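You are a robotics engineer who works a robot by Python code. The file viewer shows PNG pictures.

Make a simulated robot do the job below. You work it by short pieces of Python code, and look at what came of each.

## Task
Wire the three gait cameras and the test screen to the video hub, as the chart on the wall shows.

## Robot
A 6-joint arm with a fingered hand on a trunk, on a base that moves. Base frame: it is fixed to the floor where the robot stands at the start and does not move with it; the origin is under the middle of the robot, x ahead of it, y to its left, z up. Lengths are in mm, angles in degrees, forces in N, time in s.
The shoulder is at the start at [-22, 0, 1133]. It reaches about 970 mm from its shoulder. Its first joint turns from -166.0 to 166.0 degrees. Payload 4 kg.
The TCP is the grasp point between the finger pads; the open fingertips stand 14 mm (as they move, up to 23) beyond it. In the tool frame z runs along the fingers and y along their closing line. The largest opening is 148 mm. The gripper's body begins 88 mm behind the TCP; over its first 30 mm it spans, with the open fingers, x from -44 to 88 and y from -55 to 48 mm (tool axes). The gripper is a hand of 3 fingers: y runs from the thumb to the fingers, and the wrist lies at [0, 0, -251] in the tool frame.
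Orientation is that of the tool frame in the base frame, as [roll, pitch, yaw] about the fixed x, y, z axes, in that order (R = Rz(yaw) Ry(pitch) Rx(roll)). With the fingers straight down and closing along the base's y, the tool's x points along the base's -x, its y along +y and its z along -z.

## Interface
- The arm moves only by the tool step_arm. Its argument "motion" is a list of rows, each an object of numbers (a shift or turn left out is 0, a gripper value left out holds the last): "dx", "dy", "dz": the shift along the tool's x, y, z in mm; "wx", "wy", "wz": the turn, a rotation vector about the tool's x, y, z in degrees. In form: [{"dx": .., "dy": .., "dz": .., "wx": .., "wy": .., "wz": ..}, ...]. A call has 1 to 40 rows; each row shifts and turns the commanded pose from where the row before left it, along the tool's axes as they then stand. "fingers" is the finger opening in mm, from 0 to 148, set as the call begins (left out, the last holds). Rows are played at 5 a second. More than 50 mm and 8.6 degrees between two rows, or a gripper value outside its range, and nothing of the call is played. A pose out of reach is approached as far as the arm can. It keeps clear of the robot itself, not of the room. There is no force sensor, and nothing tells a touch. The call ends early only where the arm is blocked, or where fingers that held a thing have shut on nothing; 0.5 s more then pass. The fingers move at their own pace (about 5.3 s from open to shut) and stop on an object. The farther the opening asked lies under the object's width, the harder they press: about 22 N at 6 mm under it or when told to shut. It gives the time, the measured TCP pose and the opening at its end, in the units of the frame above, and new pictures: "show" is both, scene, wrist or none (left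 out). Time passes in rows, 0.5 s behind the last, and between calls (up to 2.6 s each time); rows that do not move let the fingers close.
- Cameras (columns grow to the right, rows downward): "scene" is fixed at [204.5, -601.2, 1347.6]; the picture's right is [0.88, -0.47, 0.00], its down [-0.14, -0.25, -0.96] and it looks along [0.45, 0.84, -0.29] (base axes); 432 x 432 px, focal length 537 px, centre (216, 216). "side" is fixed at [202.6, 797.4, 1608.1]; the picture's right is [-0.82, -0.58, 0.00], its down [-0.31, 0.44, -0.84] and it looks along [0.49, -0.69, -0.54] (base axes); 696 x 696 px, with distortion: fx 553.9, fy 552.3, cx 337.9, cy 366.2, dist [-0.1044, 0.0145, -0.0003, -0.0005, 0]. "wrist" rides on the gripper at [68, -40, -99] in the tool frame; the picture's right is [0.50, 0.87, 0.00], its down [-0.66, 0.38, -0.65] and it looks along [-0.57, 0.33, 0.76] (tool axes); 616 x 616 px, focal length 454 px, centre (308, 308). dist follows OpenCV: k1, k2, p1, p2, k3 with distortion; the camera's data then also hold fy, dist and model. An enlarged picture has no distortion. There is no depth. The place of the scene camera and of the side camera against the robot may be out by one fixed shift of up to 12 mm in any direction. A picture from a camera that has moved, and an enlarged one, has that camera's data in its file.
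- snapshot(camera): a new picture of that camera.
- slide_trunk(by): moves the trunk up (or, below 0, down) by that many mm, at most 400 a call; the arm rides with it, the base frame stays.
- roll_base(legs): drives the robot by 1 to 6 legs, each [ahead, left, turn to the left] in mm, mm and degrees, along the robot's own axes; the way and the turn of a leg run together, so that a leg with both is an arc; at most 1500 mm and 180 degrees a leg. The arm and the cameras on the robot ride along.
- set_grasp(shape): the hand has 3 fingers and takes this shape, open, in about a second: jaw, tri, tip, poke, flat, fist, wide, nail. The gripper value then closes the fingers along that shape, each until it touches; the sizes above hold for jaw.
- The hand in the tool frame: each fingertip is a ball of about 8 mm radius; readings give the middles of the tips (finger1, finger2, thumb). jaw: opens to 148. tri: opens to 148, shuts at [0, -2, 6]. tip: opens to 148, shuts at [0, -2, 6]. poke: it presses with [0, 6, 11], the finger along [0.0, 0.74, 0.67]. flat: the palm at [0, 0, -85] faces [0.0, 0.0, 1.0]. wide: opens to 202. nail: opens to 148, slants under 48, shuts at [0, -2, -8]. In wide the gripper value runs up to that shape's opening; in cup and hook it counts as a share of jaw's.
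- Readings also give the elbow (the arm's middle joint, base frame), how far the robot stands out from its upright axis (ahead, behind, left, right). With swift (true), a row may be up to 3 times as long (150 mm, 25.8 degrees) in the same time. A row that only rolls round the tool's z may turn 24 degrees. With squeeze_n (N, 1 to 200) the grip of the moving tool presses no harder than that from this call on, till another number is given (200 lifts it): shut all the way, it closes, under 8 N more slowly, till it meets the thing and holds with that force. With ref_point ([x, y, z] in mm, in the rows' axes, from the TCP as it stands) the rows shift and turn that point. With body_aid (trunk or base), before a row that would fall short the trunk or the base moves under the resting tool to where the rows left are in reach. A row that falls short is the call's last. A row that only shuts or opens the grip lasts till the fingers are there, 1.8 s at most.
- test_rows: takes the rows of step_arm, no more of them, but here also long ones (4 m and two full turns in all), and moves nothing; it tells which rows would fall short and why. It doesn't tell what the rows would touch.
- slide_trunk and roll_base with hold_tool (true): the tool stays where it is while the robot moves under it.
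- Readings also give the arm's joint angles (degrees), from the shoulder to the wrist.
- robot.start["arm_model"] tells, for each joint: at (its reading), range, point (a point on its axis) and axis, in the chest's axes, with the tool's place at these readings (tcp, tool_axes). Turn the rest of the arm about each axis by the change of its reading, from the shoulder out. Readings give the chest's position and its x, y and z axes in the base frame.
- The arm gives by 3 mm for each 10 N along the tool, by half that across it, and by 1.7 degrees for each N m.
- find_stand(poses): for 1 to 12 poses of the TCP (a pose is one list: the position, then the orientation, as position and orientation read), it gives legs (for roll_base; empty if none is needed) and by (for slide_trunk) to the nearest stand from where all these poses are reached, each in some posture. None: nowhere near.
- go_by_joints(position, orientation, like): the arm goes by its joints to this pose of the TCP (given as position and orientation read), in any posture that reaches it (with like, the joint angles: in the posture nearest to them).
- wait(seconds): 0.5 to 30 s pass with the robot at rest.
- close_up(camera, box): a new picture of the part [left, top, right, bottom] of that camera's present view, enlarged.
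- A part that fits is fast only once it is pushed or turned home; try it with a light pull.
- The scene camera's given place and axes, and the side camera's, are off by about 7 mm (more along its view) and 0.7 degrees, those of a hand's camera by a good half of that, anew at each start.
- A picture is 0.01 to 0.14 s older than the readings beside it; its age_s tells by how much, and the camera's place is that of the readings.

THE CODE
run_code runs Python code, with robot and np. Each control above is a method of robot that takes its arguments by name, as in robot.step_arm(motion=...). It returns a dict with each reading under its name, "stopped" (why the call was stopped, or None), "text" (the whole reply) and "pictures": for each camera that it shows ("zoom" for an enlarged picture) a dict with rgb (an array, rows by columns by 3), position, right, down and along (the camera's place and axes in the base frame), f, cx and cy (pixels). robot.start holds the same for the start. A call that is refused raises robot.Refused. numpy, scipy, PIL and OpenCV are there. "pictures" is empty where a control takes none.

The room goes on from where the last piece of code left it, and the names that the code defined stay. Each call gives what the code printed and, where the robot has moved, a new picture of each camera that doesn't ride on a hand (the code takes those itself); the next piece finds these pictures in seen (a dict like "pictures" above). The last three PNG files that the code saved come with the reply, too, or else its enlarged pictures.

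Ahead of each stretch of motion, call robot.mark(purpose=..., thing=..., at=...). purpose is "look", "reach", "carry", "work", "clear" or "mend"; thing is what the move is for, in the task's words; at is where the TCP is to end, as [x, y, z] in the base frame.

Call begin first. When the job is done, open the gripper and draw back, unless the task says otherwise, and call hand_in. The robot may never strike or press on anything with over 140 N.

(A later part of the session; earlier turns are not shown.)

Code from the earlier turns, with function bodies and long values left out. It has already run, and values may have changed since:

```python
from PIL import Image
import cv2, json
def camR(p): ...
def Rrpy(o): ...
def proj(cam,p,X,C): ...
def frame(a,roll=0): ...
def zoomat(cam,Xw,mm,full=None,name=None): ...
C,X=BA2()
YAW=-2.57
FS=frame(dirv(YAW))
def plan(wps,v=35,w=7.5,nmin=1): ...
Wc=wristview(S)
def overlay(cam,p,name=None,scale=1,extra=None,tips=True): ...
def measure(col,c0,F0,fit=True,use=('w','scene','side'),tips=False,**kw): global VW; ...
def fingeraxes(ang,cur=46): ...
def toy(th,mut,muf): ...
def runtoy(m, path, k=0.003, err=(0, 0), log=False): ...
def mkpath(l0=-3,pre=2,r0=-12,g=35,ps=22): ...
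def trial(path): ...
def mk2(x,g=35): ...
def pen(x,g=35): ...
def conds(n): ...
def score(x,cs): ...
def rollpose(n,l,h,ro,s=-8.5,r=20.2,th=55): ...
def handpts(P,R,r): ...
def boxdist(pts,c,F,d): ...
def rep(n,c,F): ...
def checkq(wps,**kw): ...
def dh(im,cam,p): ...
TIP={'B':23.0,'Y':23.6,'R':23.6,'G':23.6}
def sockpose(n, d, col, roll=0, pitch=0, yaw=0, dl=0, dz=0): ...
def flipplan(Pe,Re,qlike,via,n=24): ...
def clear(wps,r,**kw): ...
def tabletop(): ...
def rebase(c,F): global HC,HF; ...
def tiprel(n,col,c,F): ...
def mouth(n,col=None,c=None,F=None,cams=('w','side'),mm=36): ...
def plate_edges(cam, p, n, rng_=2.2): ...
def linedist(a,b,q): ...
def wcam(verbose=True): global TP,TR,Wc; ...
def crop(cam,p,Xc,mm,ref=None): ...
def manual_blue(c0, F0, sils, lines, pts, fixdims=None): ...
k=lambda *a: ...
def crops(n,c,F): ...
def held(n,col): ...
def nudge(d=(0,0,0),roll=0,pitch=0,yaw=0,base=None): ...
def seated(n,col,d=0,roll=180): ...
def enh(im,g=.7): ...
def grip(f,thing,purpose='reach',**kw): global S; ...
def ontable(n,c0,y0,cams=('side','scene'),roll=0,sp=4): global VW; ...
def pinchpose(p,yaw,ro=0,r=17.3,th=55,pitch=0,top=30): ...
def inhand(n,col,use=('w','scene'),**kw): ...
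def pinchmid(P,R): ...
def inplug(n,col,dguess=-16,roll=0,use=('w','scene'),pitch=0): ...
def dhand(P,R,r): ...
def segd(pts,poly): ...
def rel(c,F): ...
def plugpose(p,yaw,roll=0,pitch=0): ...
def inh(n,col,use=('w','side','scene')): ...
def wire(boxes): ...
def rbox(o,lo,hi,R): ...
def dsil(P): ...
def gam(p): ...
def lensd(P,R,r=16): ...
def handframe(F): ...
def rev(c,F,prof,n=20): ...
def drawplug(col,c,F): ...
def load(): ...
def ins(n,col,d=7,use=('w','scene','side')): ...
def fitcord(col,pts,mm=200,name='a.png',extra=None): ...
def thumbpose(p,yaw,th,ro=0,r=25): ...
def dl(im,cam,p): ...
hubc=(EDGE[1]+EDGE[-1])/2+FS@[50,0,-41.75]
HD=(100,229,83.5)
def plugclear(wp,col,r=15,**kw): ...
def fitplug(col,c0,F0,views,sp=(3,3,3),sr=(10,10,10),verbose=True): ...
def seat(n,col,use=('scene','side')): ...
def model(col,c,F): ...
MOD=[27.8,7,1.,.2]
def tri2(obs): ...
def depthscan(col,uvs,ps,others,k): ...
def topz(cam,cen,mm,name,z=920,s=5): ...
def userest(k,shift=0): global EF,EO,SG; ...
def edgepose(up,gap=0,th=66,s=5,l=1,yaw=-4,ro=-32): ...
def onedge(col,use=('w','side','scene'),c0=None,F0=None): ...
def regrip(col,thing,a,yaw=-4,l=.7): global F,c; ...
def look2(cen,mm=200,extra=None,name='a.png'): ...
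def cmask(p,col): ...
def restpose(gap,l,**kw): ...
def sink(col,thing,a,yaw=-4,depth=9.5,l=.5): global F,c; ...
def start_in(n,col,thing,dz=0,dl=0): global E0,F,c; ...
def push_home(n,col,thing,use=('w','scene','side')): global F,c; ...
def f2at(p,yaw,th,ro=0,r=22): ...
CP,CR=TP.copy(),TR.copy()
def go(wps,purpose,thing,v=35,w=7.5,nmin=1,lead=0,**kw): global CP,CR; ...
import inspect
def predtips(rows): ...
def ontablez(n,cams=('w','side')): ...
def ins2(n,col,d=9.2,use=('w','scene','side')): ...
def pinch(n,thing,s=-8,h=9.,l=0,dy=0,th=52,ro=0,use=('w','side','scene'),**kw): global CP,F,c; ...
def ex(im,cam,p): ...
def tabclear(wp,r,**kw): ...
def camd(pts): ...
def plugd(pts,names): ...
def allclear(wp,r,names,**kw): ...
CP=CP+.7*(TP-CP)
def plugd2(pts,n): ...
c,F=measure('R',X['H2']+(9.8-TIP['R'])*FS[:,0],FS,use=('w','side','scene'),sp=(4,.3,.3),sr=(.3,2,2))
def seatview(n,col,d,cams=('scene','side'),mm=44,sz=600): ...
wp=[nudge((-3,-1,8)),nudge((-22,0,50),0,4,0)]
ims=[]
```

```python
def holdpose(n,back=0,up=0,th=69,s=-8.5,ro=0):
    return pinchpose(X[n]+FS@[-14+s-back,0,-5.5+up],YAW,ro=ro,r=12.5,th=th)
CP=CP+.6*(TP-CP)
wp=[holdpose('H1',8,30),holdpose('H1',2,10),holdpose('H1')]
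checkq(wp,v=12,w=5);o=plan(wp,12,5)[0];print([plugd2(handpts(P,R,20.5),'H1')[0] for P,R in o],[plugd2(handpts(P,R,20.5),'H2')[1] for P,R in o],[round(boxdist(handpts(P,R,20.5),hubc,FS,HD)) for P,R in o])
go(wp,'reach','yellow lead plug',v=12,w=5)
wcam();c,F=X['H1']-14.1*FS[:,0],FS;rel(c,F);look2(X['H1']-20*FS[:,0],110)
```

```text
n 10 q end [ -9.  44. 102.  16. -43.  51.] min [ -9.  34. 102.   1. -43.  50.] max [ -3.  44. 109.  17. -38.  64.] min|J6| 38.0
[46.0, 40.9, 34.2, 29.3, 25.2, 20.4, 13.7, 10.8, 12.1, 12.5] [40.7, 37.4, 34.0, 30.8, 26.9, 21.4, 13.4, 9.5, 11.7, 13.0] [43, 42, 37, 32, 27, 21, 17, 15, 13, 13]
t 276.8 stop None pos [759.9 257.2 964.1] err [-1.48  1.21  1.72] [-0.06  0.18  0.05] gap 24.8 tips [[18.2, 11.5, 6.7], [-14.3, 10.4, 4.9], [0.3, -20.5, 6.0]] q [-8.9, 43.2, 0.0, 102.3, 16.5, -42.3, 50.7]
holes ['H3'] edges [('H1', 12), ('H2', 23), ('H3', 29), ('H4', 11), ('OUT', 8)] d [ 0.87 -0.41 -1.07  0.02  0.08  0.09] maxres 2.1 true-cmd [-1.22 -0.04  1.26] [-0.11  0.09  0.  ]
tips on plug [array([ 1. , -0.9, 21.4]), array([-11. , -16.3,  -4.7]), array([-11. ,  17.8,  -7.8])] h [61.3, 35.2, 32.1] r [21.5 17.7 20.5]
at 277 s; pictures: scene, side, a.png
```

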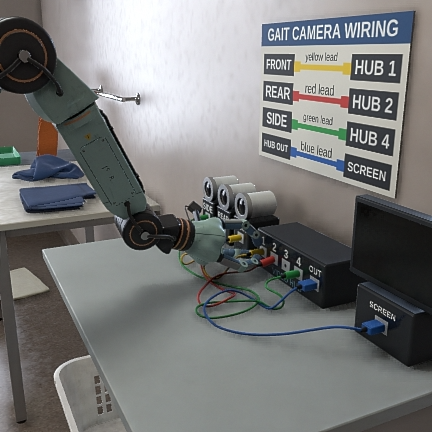

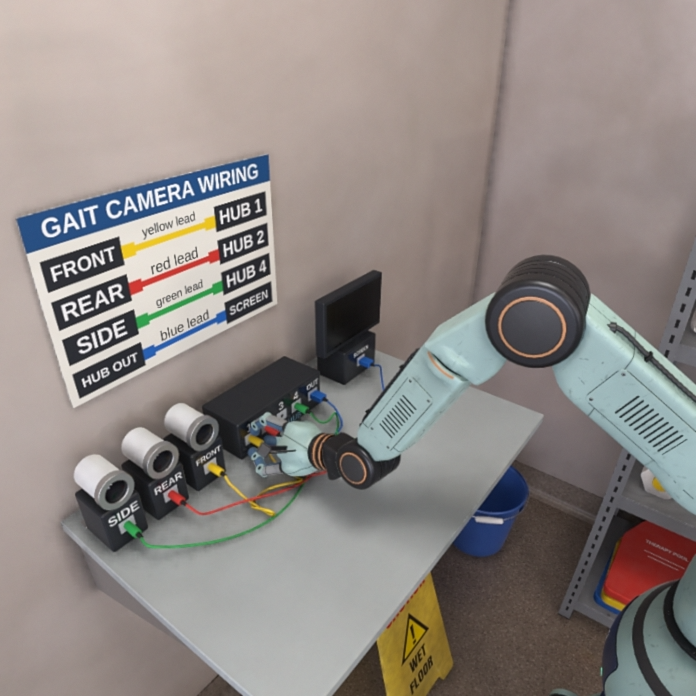

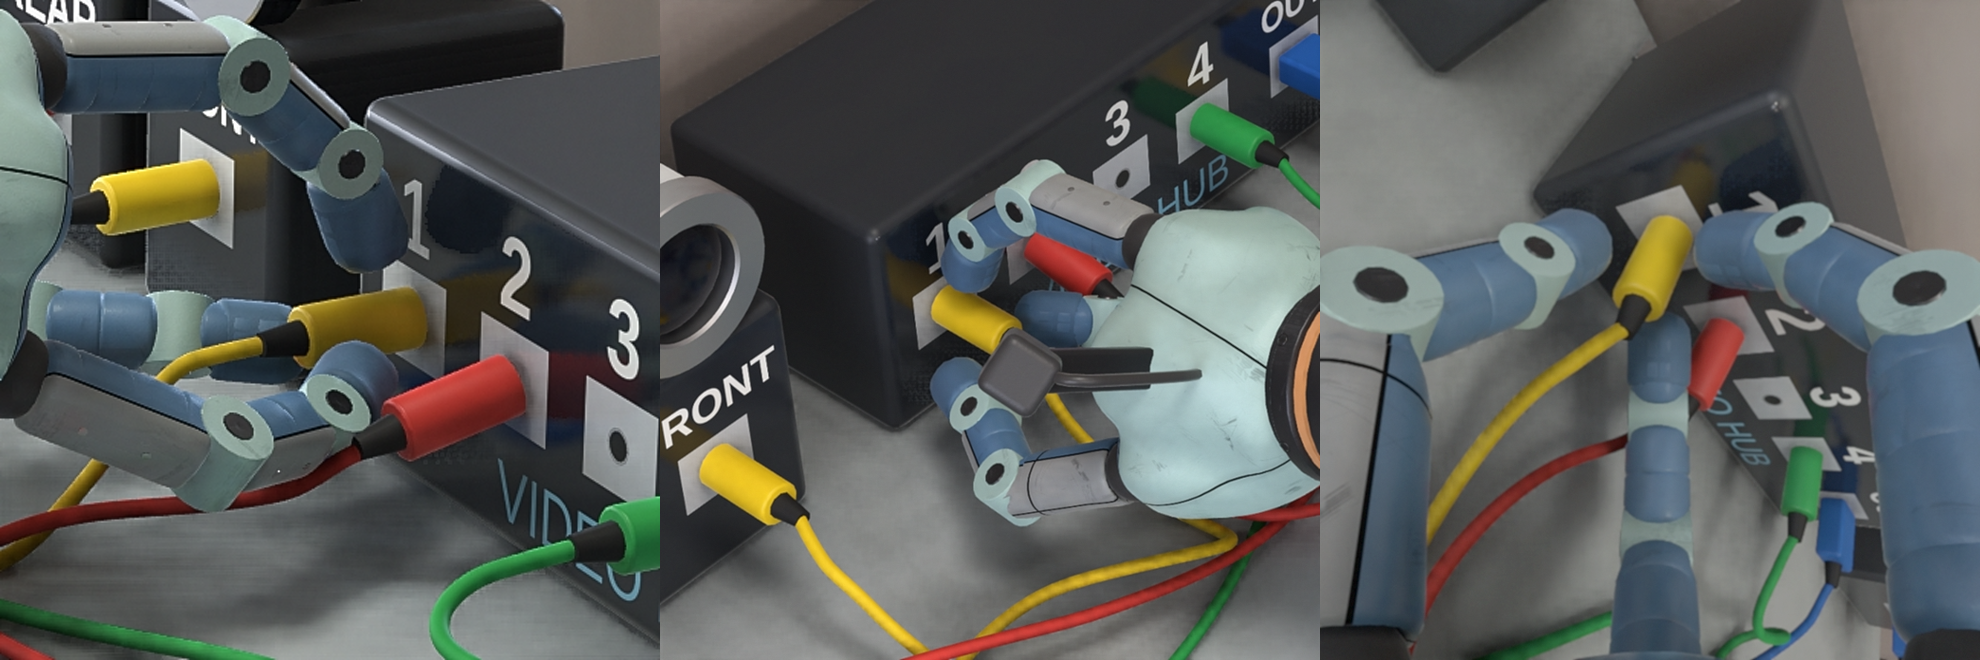

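```python
sv0=seatview('H2','R',-13.4)
P,R=CP,CR;ax=X['H1']-22*FS[:,0];Q=FS@Rrpy([-18,0,0])@FS.T
go([(ax+Q@(P-ax)+FS@[1,0,-.8],Q@R)],'reach','yellow lead plug',v=4,w=6,fingers=6,squeeze_n=22,nmin=4)
c,F=measure('Y',X['H1']-14.1*FS[:,0],FS,use=('w','side','scene'),sp=(4,.3,.3),sr=(.3,2,2));tiprel('H1','Y',c,F);rel(c,F);rebase(c,F);E0=TP-CP
sv1=seatview('H1','Y',-13.4)
Image.fromarray(np.hstack([sv0,seatview('H2','R',-13.4),sv1])).save('t.png')
```

```text
t 278.0 stop None pos [762.1 256.  962. ] err [-0.31 -0.71  0.54] [ 0.08 -0.03 -0.06] gap 11.4 tips [[9.3, 7.1, 5.6], [-11.6, 6.6, 5.2], [0.0, -10.6, 5.1]] q [-11.9, 44.8, 0.0, 100.3, 29.4, -45.1, 25.3]
holes ['H3'] edges [('H1', 14), ('H2', 12), ('H3', 13), ('H4', 7), ('OUT', 9), ('SCR', 9)] d [-0.16 -0.32  1.23  0.08  0.06 -0.  ] maxres 2.1 true-cmd [-0.14 -0.04  0.47] [ 0.11 -0.   -0.04]
plug [773.44 255.11 960.37] rpy [ 0.01  1.25 -1.65] [('w', 74), ('scene', 79), ('side', 69)] off [ 0.03 -0.11  0.08] rms 0.22
tip in socket frame [ 9.41  0.03 -0.03] centre [-13.78  -0.34   0.48] angles [0.01 1.25 0.92]
tips on plug [array([-2. ,  2.4, 10.4]), array([ -8.9, -12.3,  -2.9]), array([-8.1,  7.8, -7.9])] h [50.8, 37.7, 32.7] r [11.7 13.3 10.6]
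at 278 s; pictures: scene, side, m.png, t.png
```

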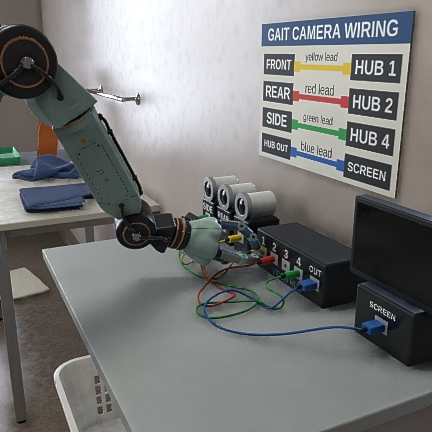

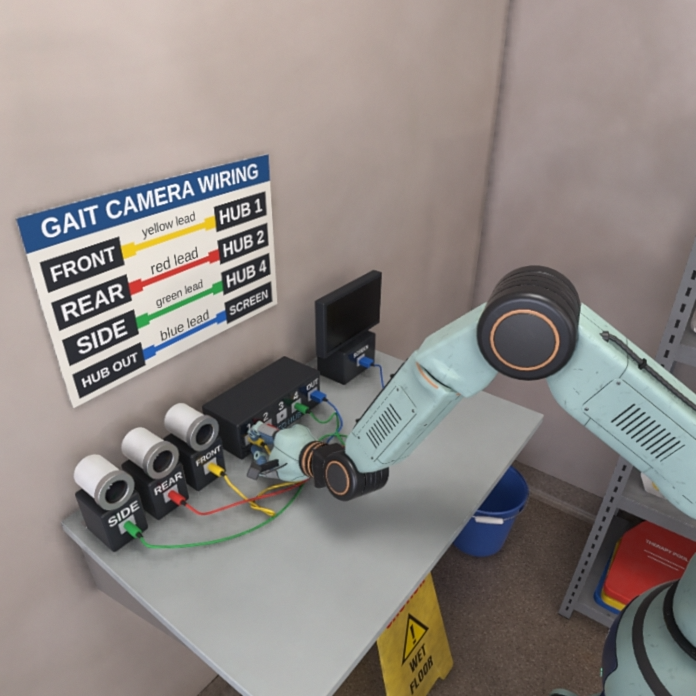

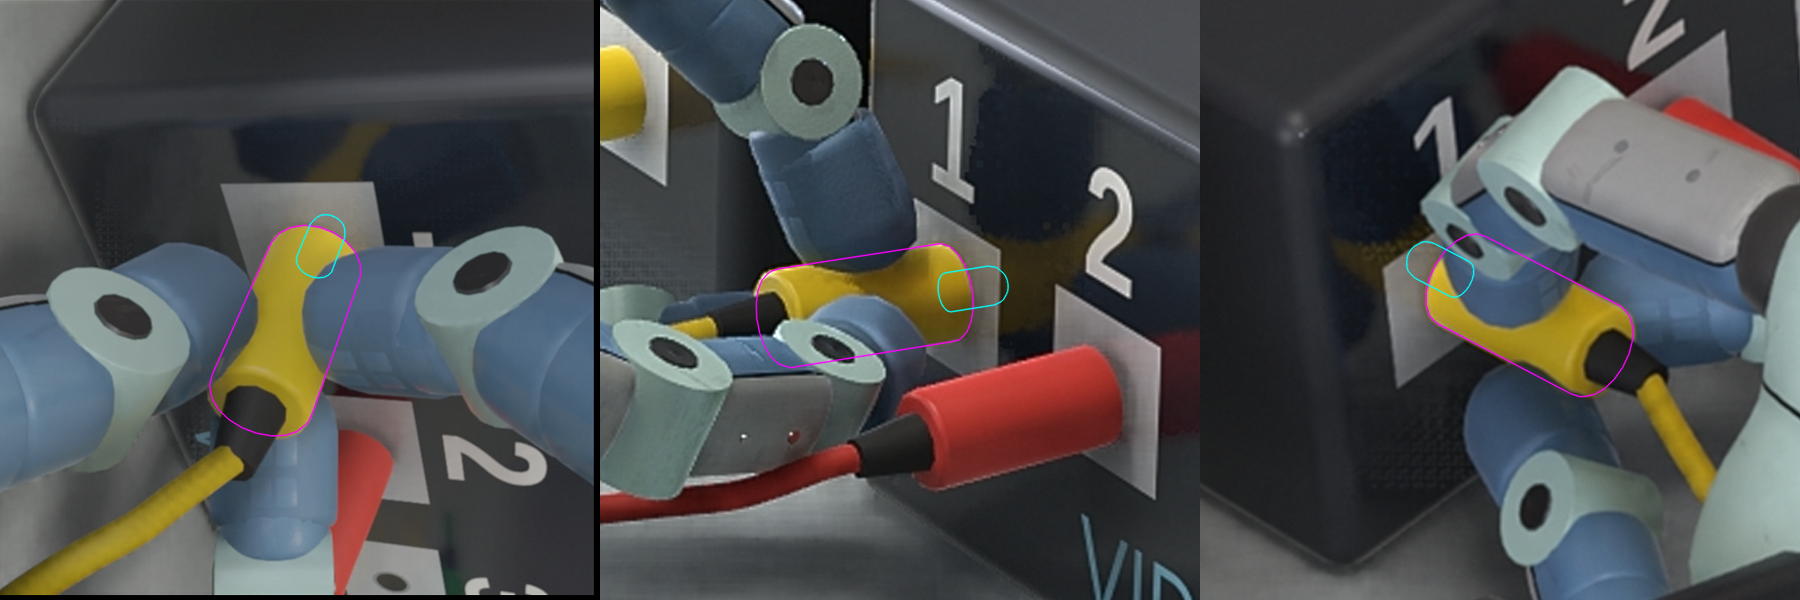

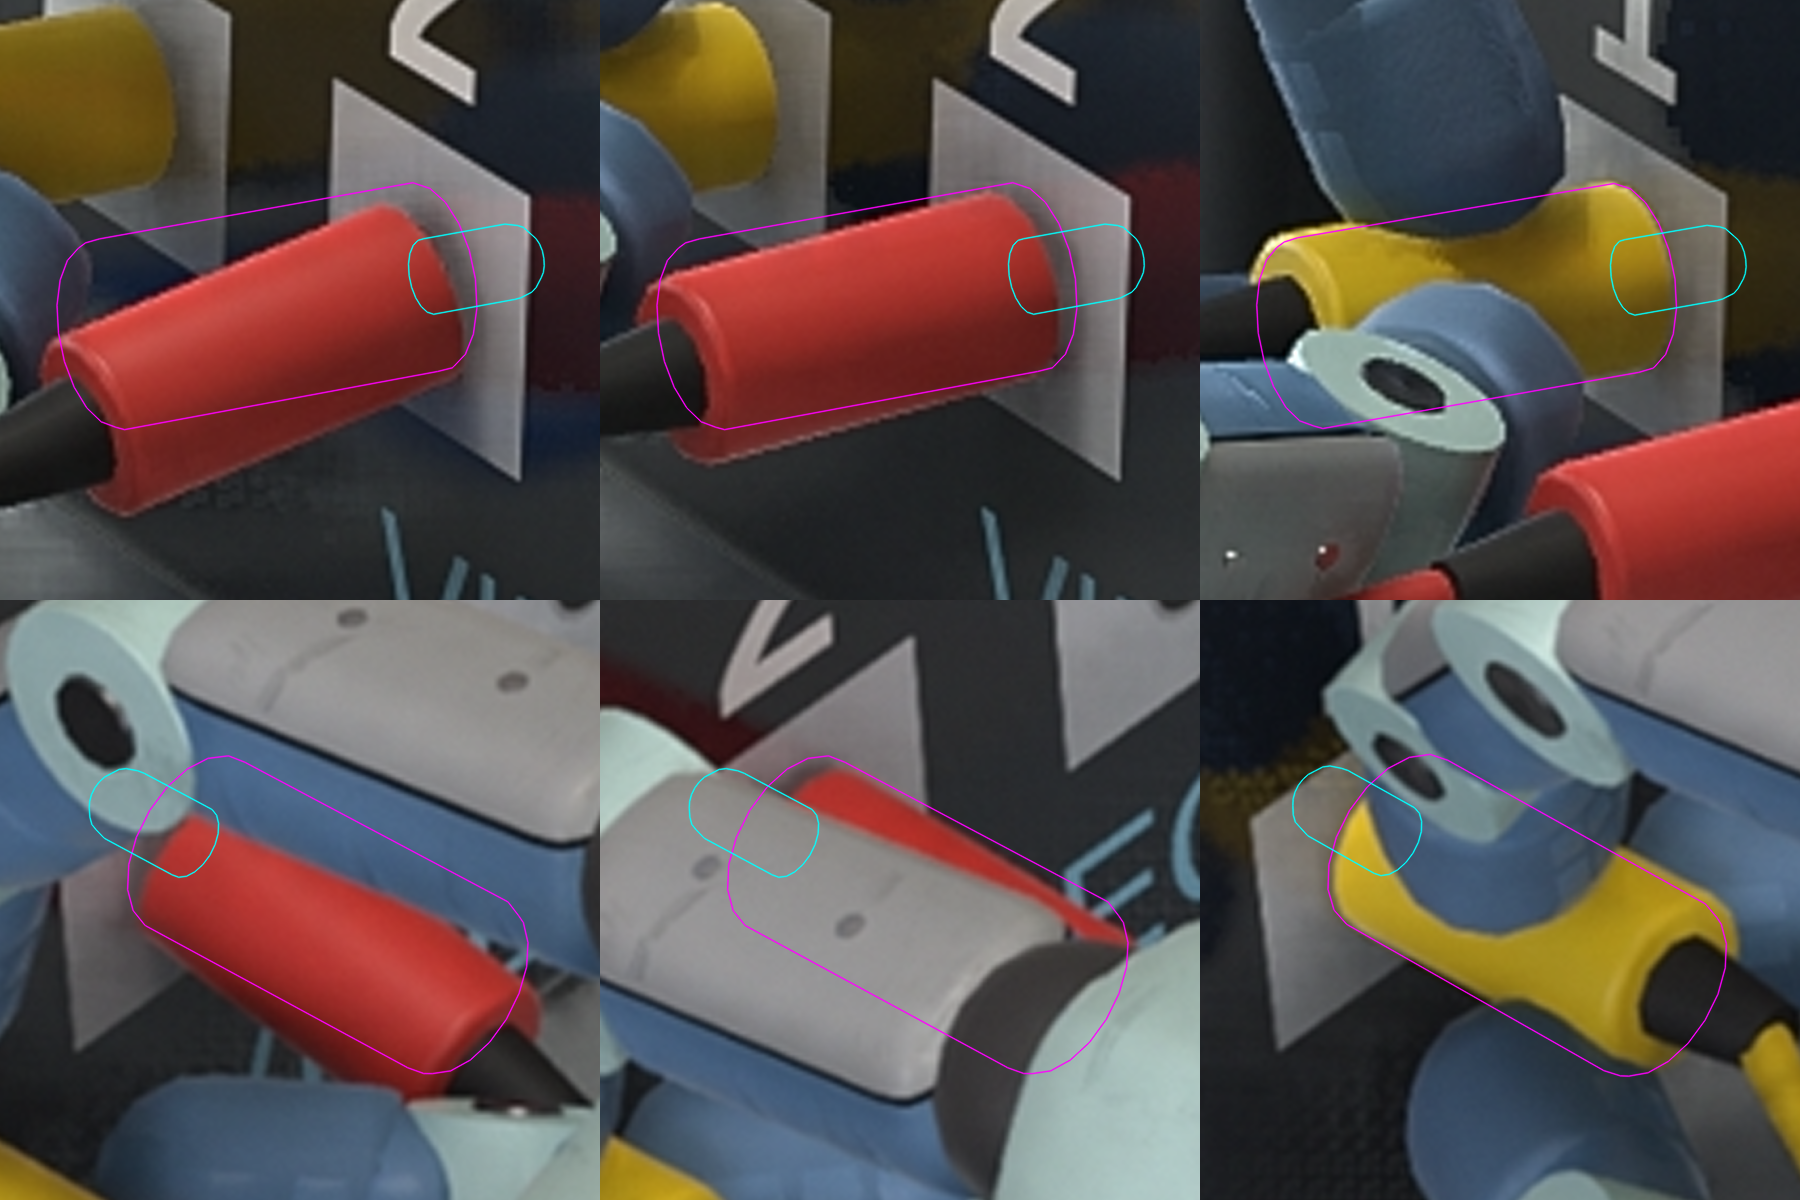

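```python
go([nudge((7,.3,-1.4))],'work','yellow lead plug',v=2.5)
c,F=measure('Y',X['H1']-13.5*FS[:,0],FS,use=('w','side','scene'),sp=(4,.3,.3),sr=(.3,2,2));tiprel('H1','Y',c,F);rel(c,F);load()
Image.fromarray(np.hstack([sv1,seatview('H1','Y',-13.4),seatview('H2','R',-13.4)])).save('t.png')
```

```text
t 279.0 stop None pos [762.9 256.1 962.5] err [-6.52 -0.6   2.44] [ 0.01 -0.18  0.01] gap 11.9 tips [[10.5, 6.6, 4.0], [-11.6, 6.6, 5.2], [0.5, -12.3, 4.8]] q [-11.8, 45.2, 0.0, 99.7, 29.3, -45.0, 25.3]
holes ['H3'] edges [('H1', 12), ('H2', 12), ('H3', 13), ('H4', 6), ('OUT', 9), ('SCR', 9)] d [ 0.11  0.69  0.52 -0.09  0.04 -0.02] maxres 1.7 true-cmd [-5.84  0.44  1.82] [-0.01 -0.2   0.05]
plug [773.8  255.48 960.32] rpy [-0.01  1.29 -2.92] [('w', 70), ('scene', 79), ('side', 70)] off [ 0.03 -0.03  0.05] rms 0.2
tip in socket frame [ 9.76 -0.09 -0.1 ] centre [-13.43   0.05   0.43] angles [-0.01  1.29 -0.35]
tips on plug [array([-2.4,  3.9, 11.3]), array([ -7.7, -12.3,  -2.8]), array([-7.7,  9.3, -8.7])] h [51.7, 37.7, 31.8] r [12.4 13.3 12.3]
arm deflection (socket frame) [-5.71  0.22  1.34] plug moved in hand [-0.95 -0.13  0.  ]
at 279 s; pictures: scene, side, m.png, t.png
```

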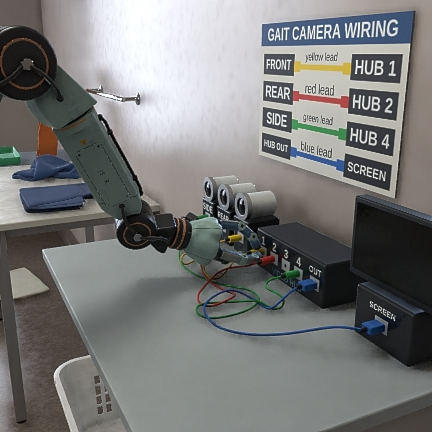

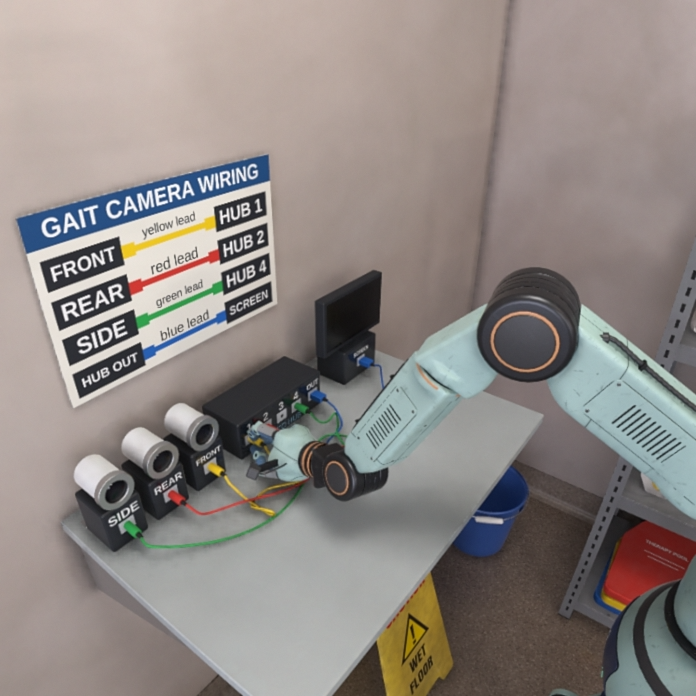

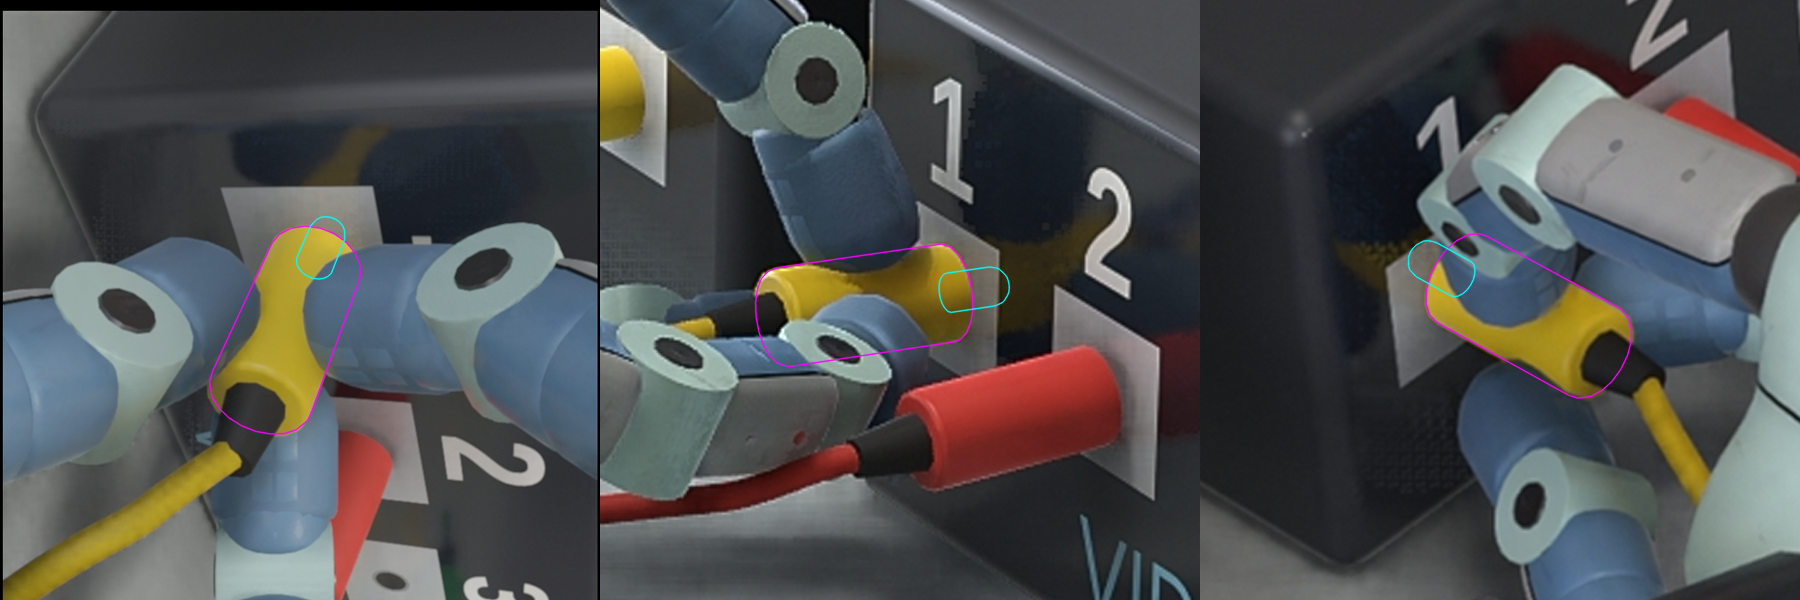

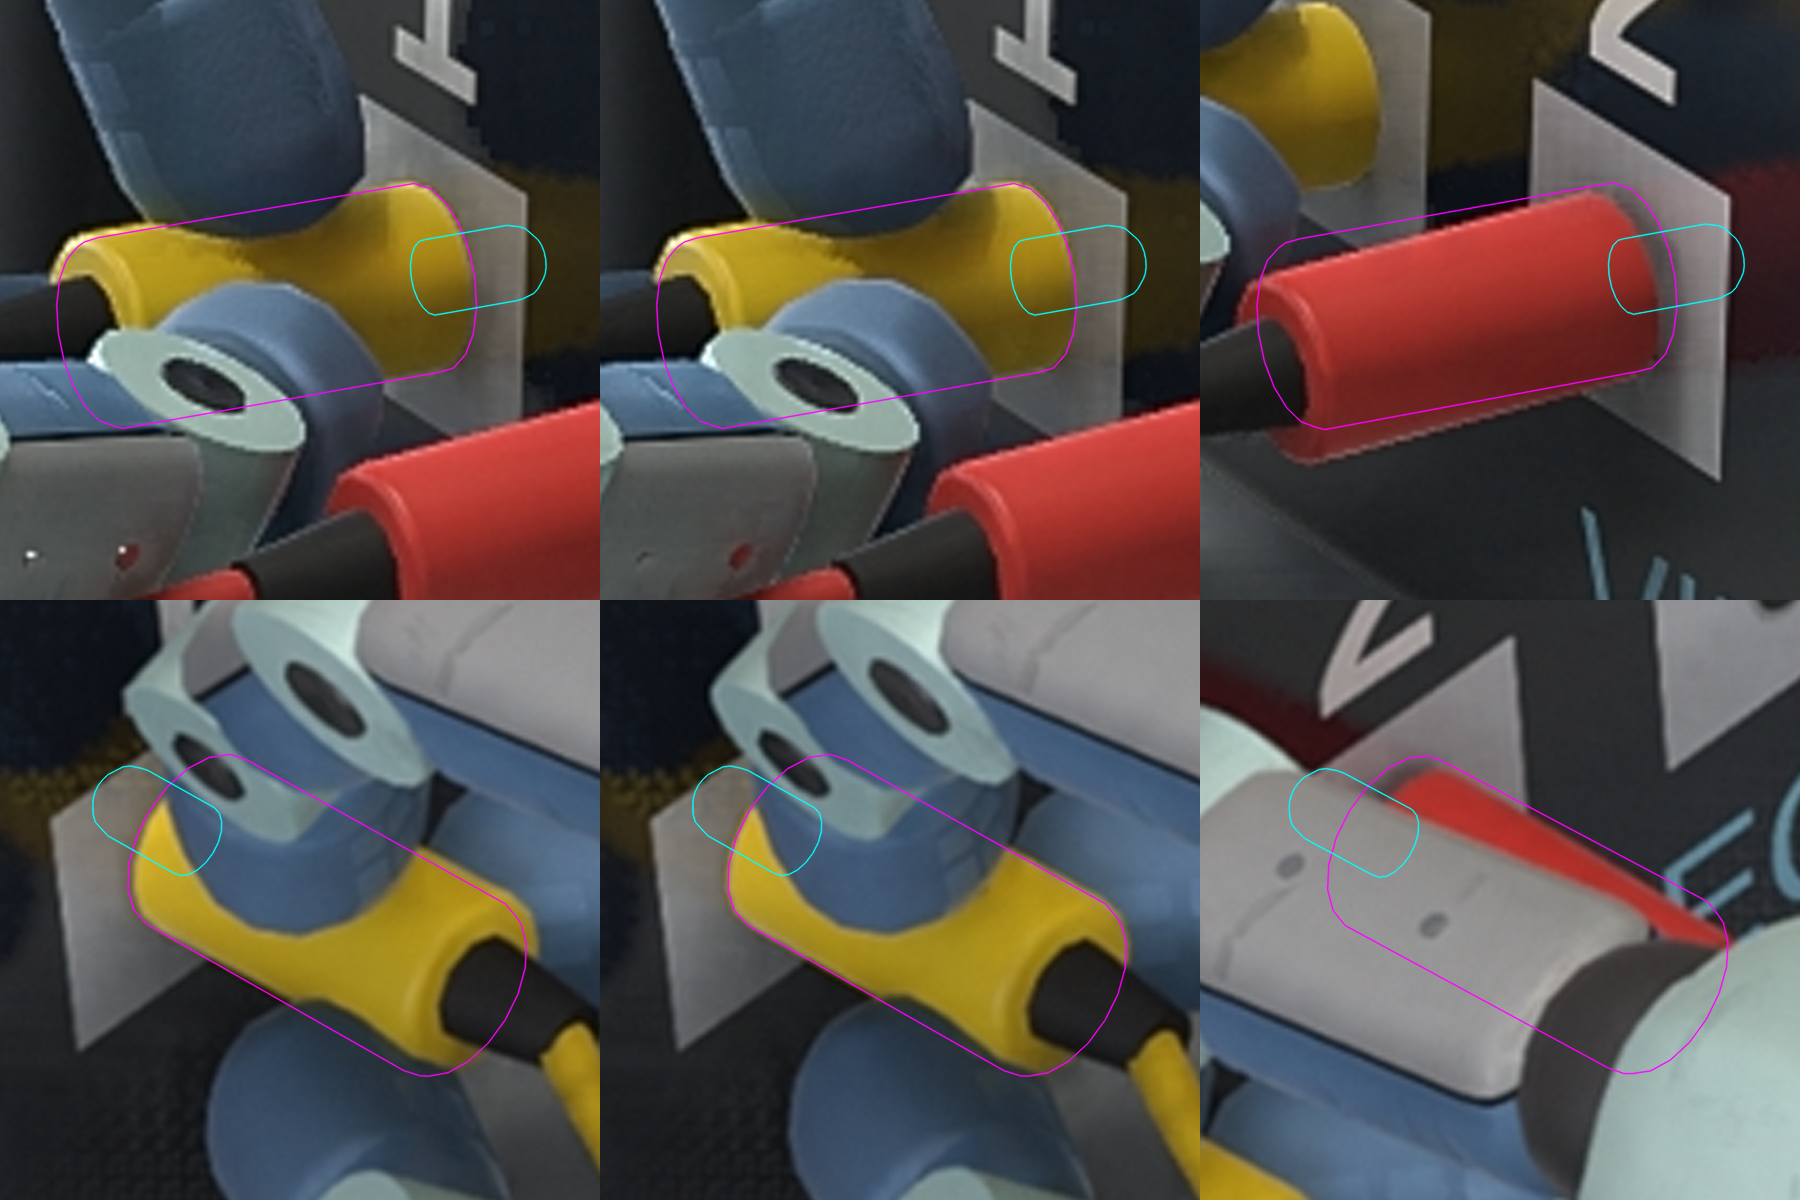

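```python
go([nudge((0,0,-.6)),nudge((-5.2,0,.6))],'work','yellow lead plug',v=3)
def holdpose(n,back=0,up=0,th=69,s=-8.5,ro=0,dz=0):
    u=Rrpy([ro,0,0])[:,2];return pinchpose(X[n]+FS@(np.array([-14+s-back,0,dz])+(up-5.5)*u),YAW,ro=ro,r=12.5,th=th)
wp=[nudge((-1,3,9)),nudge((-5,4,28),6),holdpose('H2',6,38,ro=4),holdpose('H2',2,21,ro=15,th=70,dz=-1.5)]
checkq(wp,v=12,w=6);o=plan(wp,12,6)[0];print([plugd2(handpts(P,R,18),'H1') for P,R in o],[plugd2(handpts(P,R,18),'H2') for P,R in o],[round(boxdist(handpts(P,R,18),hubc,FS,HD)) for P,R in o])
c,F=measure('Y',X['H1']-13.5*FS[:,0],FS,use=('w','side','scene'),sp=(4,.3,.3),sr=(.3,2,2));tiprel('H1','Y',c,F);rel(c,F);load()
```

```text
t 280.0 stop None pos [762.5 256.  962.3] err [-1.73 -0.93  1.64] [ 0.07 -0.29 -0.05] gap 11.6 tips [[9.9, 6.6, 4.6], [-11.6, 6.6, 5.2], [-0.5, -11.0, 4.6]] q [-11.9, 45.0, 0.0, 100.1, 29.2, -45.4, 25.5]
n 12 q end [ -1.  41. 105.  -2. -44.  77.] min [-12.  38.  99.  -2. -45.  24.] max [ -1.  45. 106.  30. -39.  77.] min|J6| 39.0
[(9.3, 13.3), (7.5, 11.5), (10.5, 14.5), (16.5, 20.5), (16.9, 20.9), (17.4, 20.9), (22.4, 23.3), (29.1, 28.8), (32.2, 32.1), (27.6, 27.4), (23.1, 22.7), (21.7, 21.1)] [(10.8, 9.4), (13.4, 13.1), (19.5, 19.6), (25.1, 25.3), (24.7, 25.1), (22.1, 24.2), (22.0, 25.9), (25.4, 29.3), (26.3, 30.3), (19.3, 23.3), (13.8, 17.8), (12.0, 16.0)] [11, 12, 14, 16, 18, 20, 22, 23, 23, 18, 17, 16]
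holes ['H3'] edges [('H1', 13), ('H2', 15), ('H3', 12), ('H4', 6), ('OUT', 9), ('SCR', 9)] d [ 0.09  0.64  0.52 -0.09  0.06 -0.  ] maxres 1.7 true-cmd [-0.98  0.11  0.97] [ 0.01 -0.28  0.02]
plug [773.87 255.59 960.21] rpy [-0.03  1.01 -4.09] [('w', 72), ('scene', 76), ('side', 65)] off [ 0.05 -0.04  0.06] rms 0.19
tip in socket frame [ 9.82 -0.45 -0.1 ] centre [-13.37   0.16   0.31] angles [-0.03  1.01 -1.52]
tips on plug [array([-2.4,  3.1, 10.6]), array([ -7.8, -12.7,  -2.9]), array([-8.5,  7.4, -8.4])] h [50.9, 37.4, 31.9] r [11.9 13.3 11. ]
arm deflection (socket frame) [-0.85  0.11  0.5 ] plug moved in hand [-0.54  0.1   0.14]
at 280 s; pictures: scene, side, m.png
```

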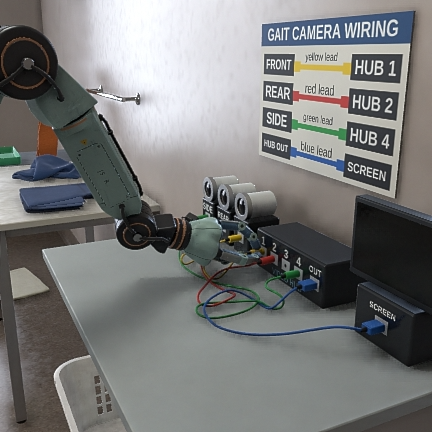

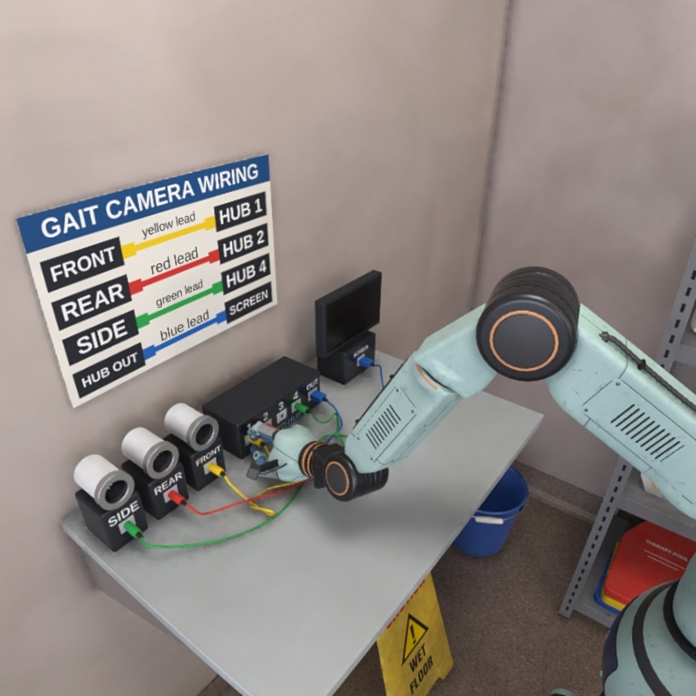

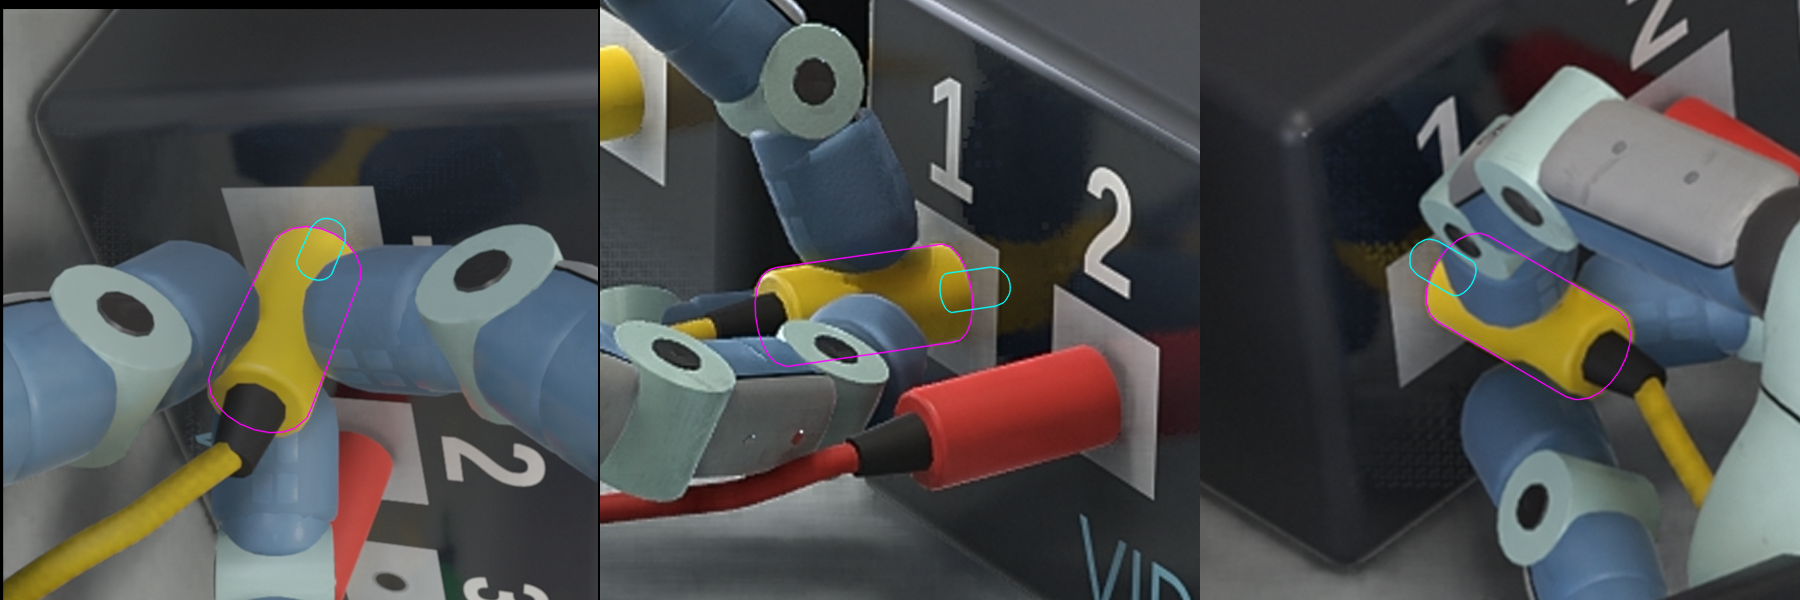

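```python
wp[0]=nudge((-2,2.5,10))
go(wp,'mend','red lead plug',v=11,w=6,lead=3,fingers=24)
wcam();c,F=measure('R',X['H2']+FS@[-15,0,-1.3],FS@Rrpy([0,-5,0]),use=('w','side','scene'),sp=(2,1,1),sr=(.3,4,4),tips=True);tiprel('H2','R',c,F);rel(c,frame(FS[:,0],15))
seat('H1','Y',('side',));Image.fromarray(np.hstack([seatview('H1','Y',-13.4),seatview('H2','R',-13.4)])).save('t.png');look2(X['H2']+FS@[-45,25,0],130)
```

```text
t 284.1 stop None pos [756.1 207.2 980.2] err [-0.97 -0.81 -0.86] [0.14 0.09 0.15] gap 25.3 tips [[17.9, 10.0, 6.2], [-17.0, 10.4, 5.1], [-0.6, -19.5, 5.0]] q [-1.0, 40.8, 0.0, 105.3, -2.5, -43.8, 77.1]
holes [] edges [('H1', 25), ('H2', 19), ('H3', 32), ('H4', 23), ('OUT', 6)] d [ 0.63  0.38  0.11 -0.03  0.18  0.02] maxres 1.5 true-cmd [-0.04 -0.29 -0.39] [ 0.05  0.05 -0.03]
holes [] edges [('H1', 25), ('H2', 19), ('H3', 32), ('H4', 23), ('OUT', 6)] d [ 0.63  0.38  0.11 -0.03  0.18  0.02] maxres 1.5 true-cmd [-0.04 -0.29 -0.39] [ 0.05  0.05 -0.03]
plug [770.37 212.35 959.25] rpy [-0.19 -2.    1.21] [('w', 118), ('scene', 130), ('side', 81)] off [0.31 0.37 0.53] rms 0.24
tip in socket frame [8.23 0.39 0.13] centre [-14.91  -1.14  -0.68] angles [-0.19 -2.    3.78]
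tips on plug [array([-0.3,  0.8, 39.2]), array([-11.6, -17. ,  11.3]), array([-11.9,  17.1,  10.7])] h [77.3, 45.8, 54.0] r [20.5 19.9 19.5]
H1 centre [-13.92   0.01  -0.02]
at 284 s; pictures: scene, side, m.png, t.png, a.png
```

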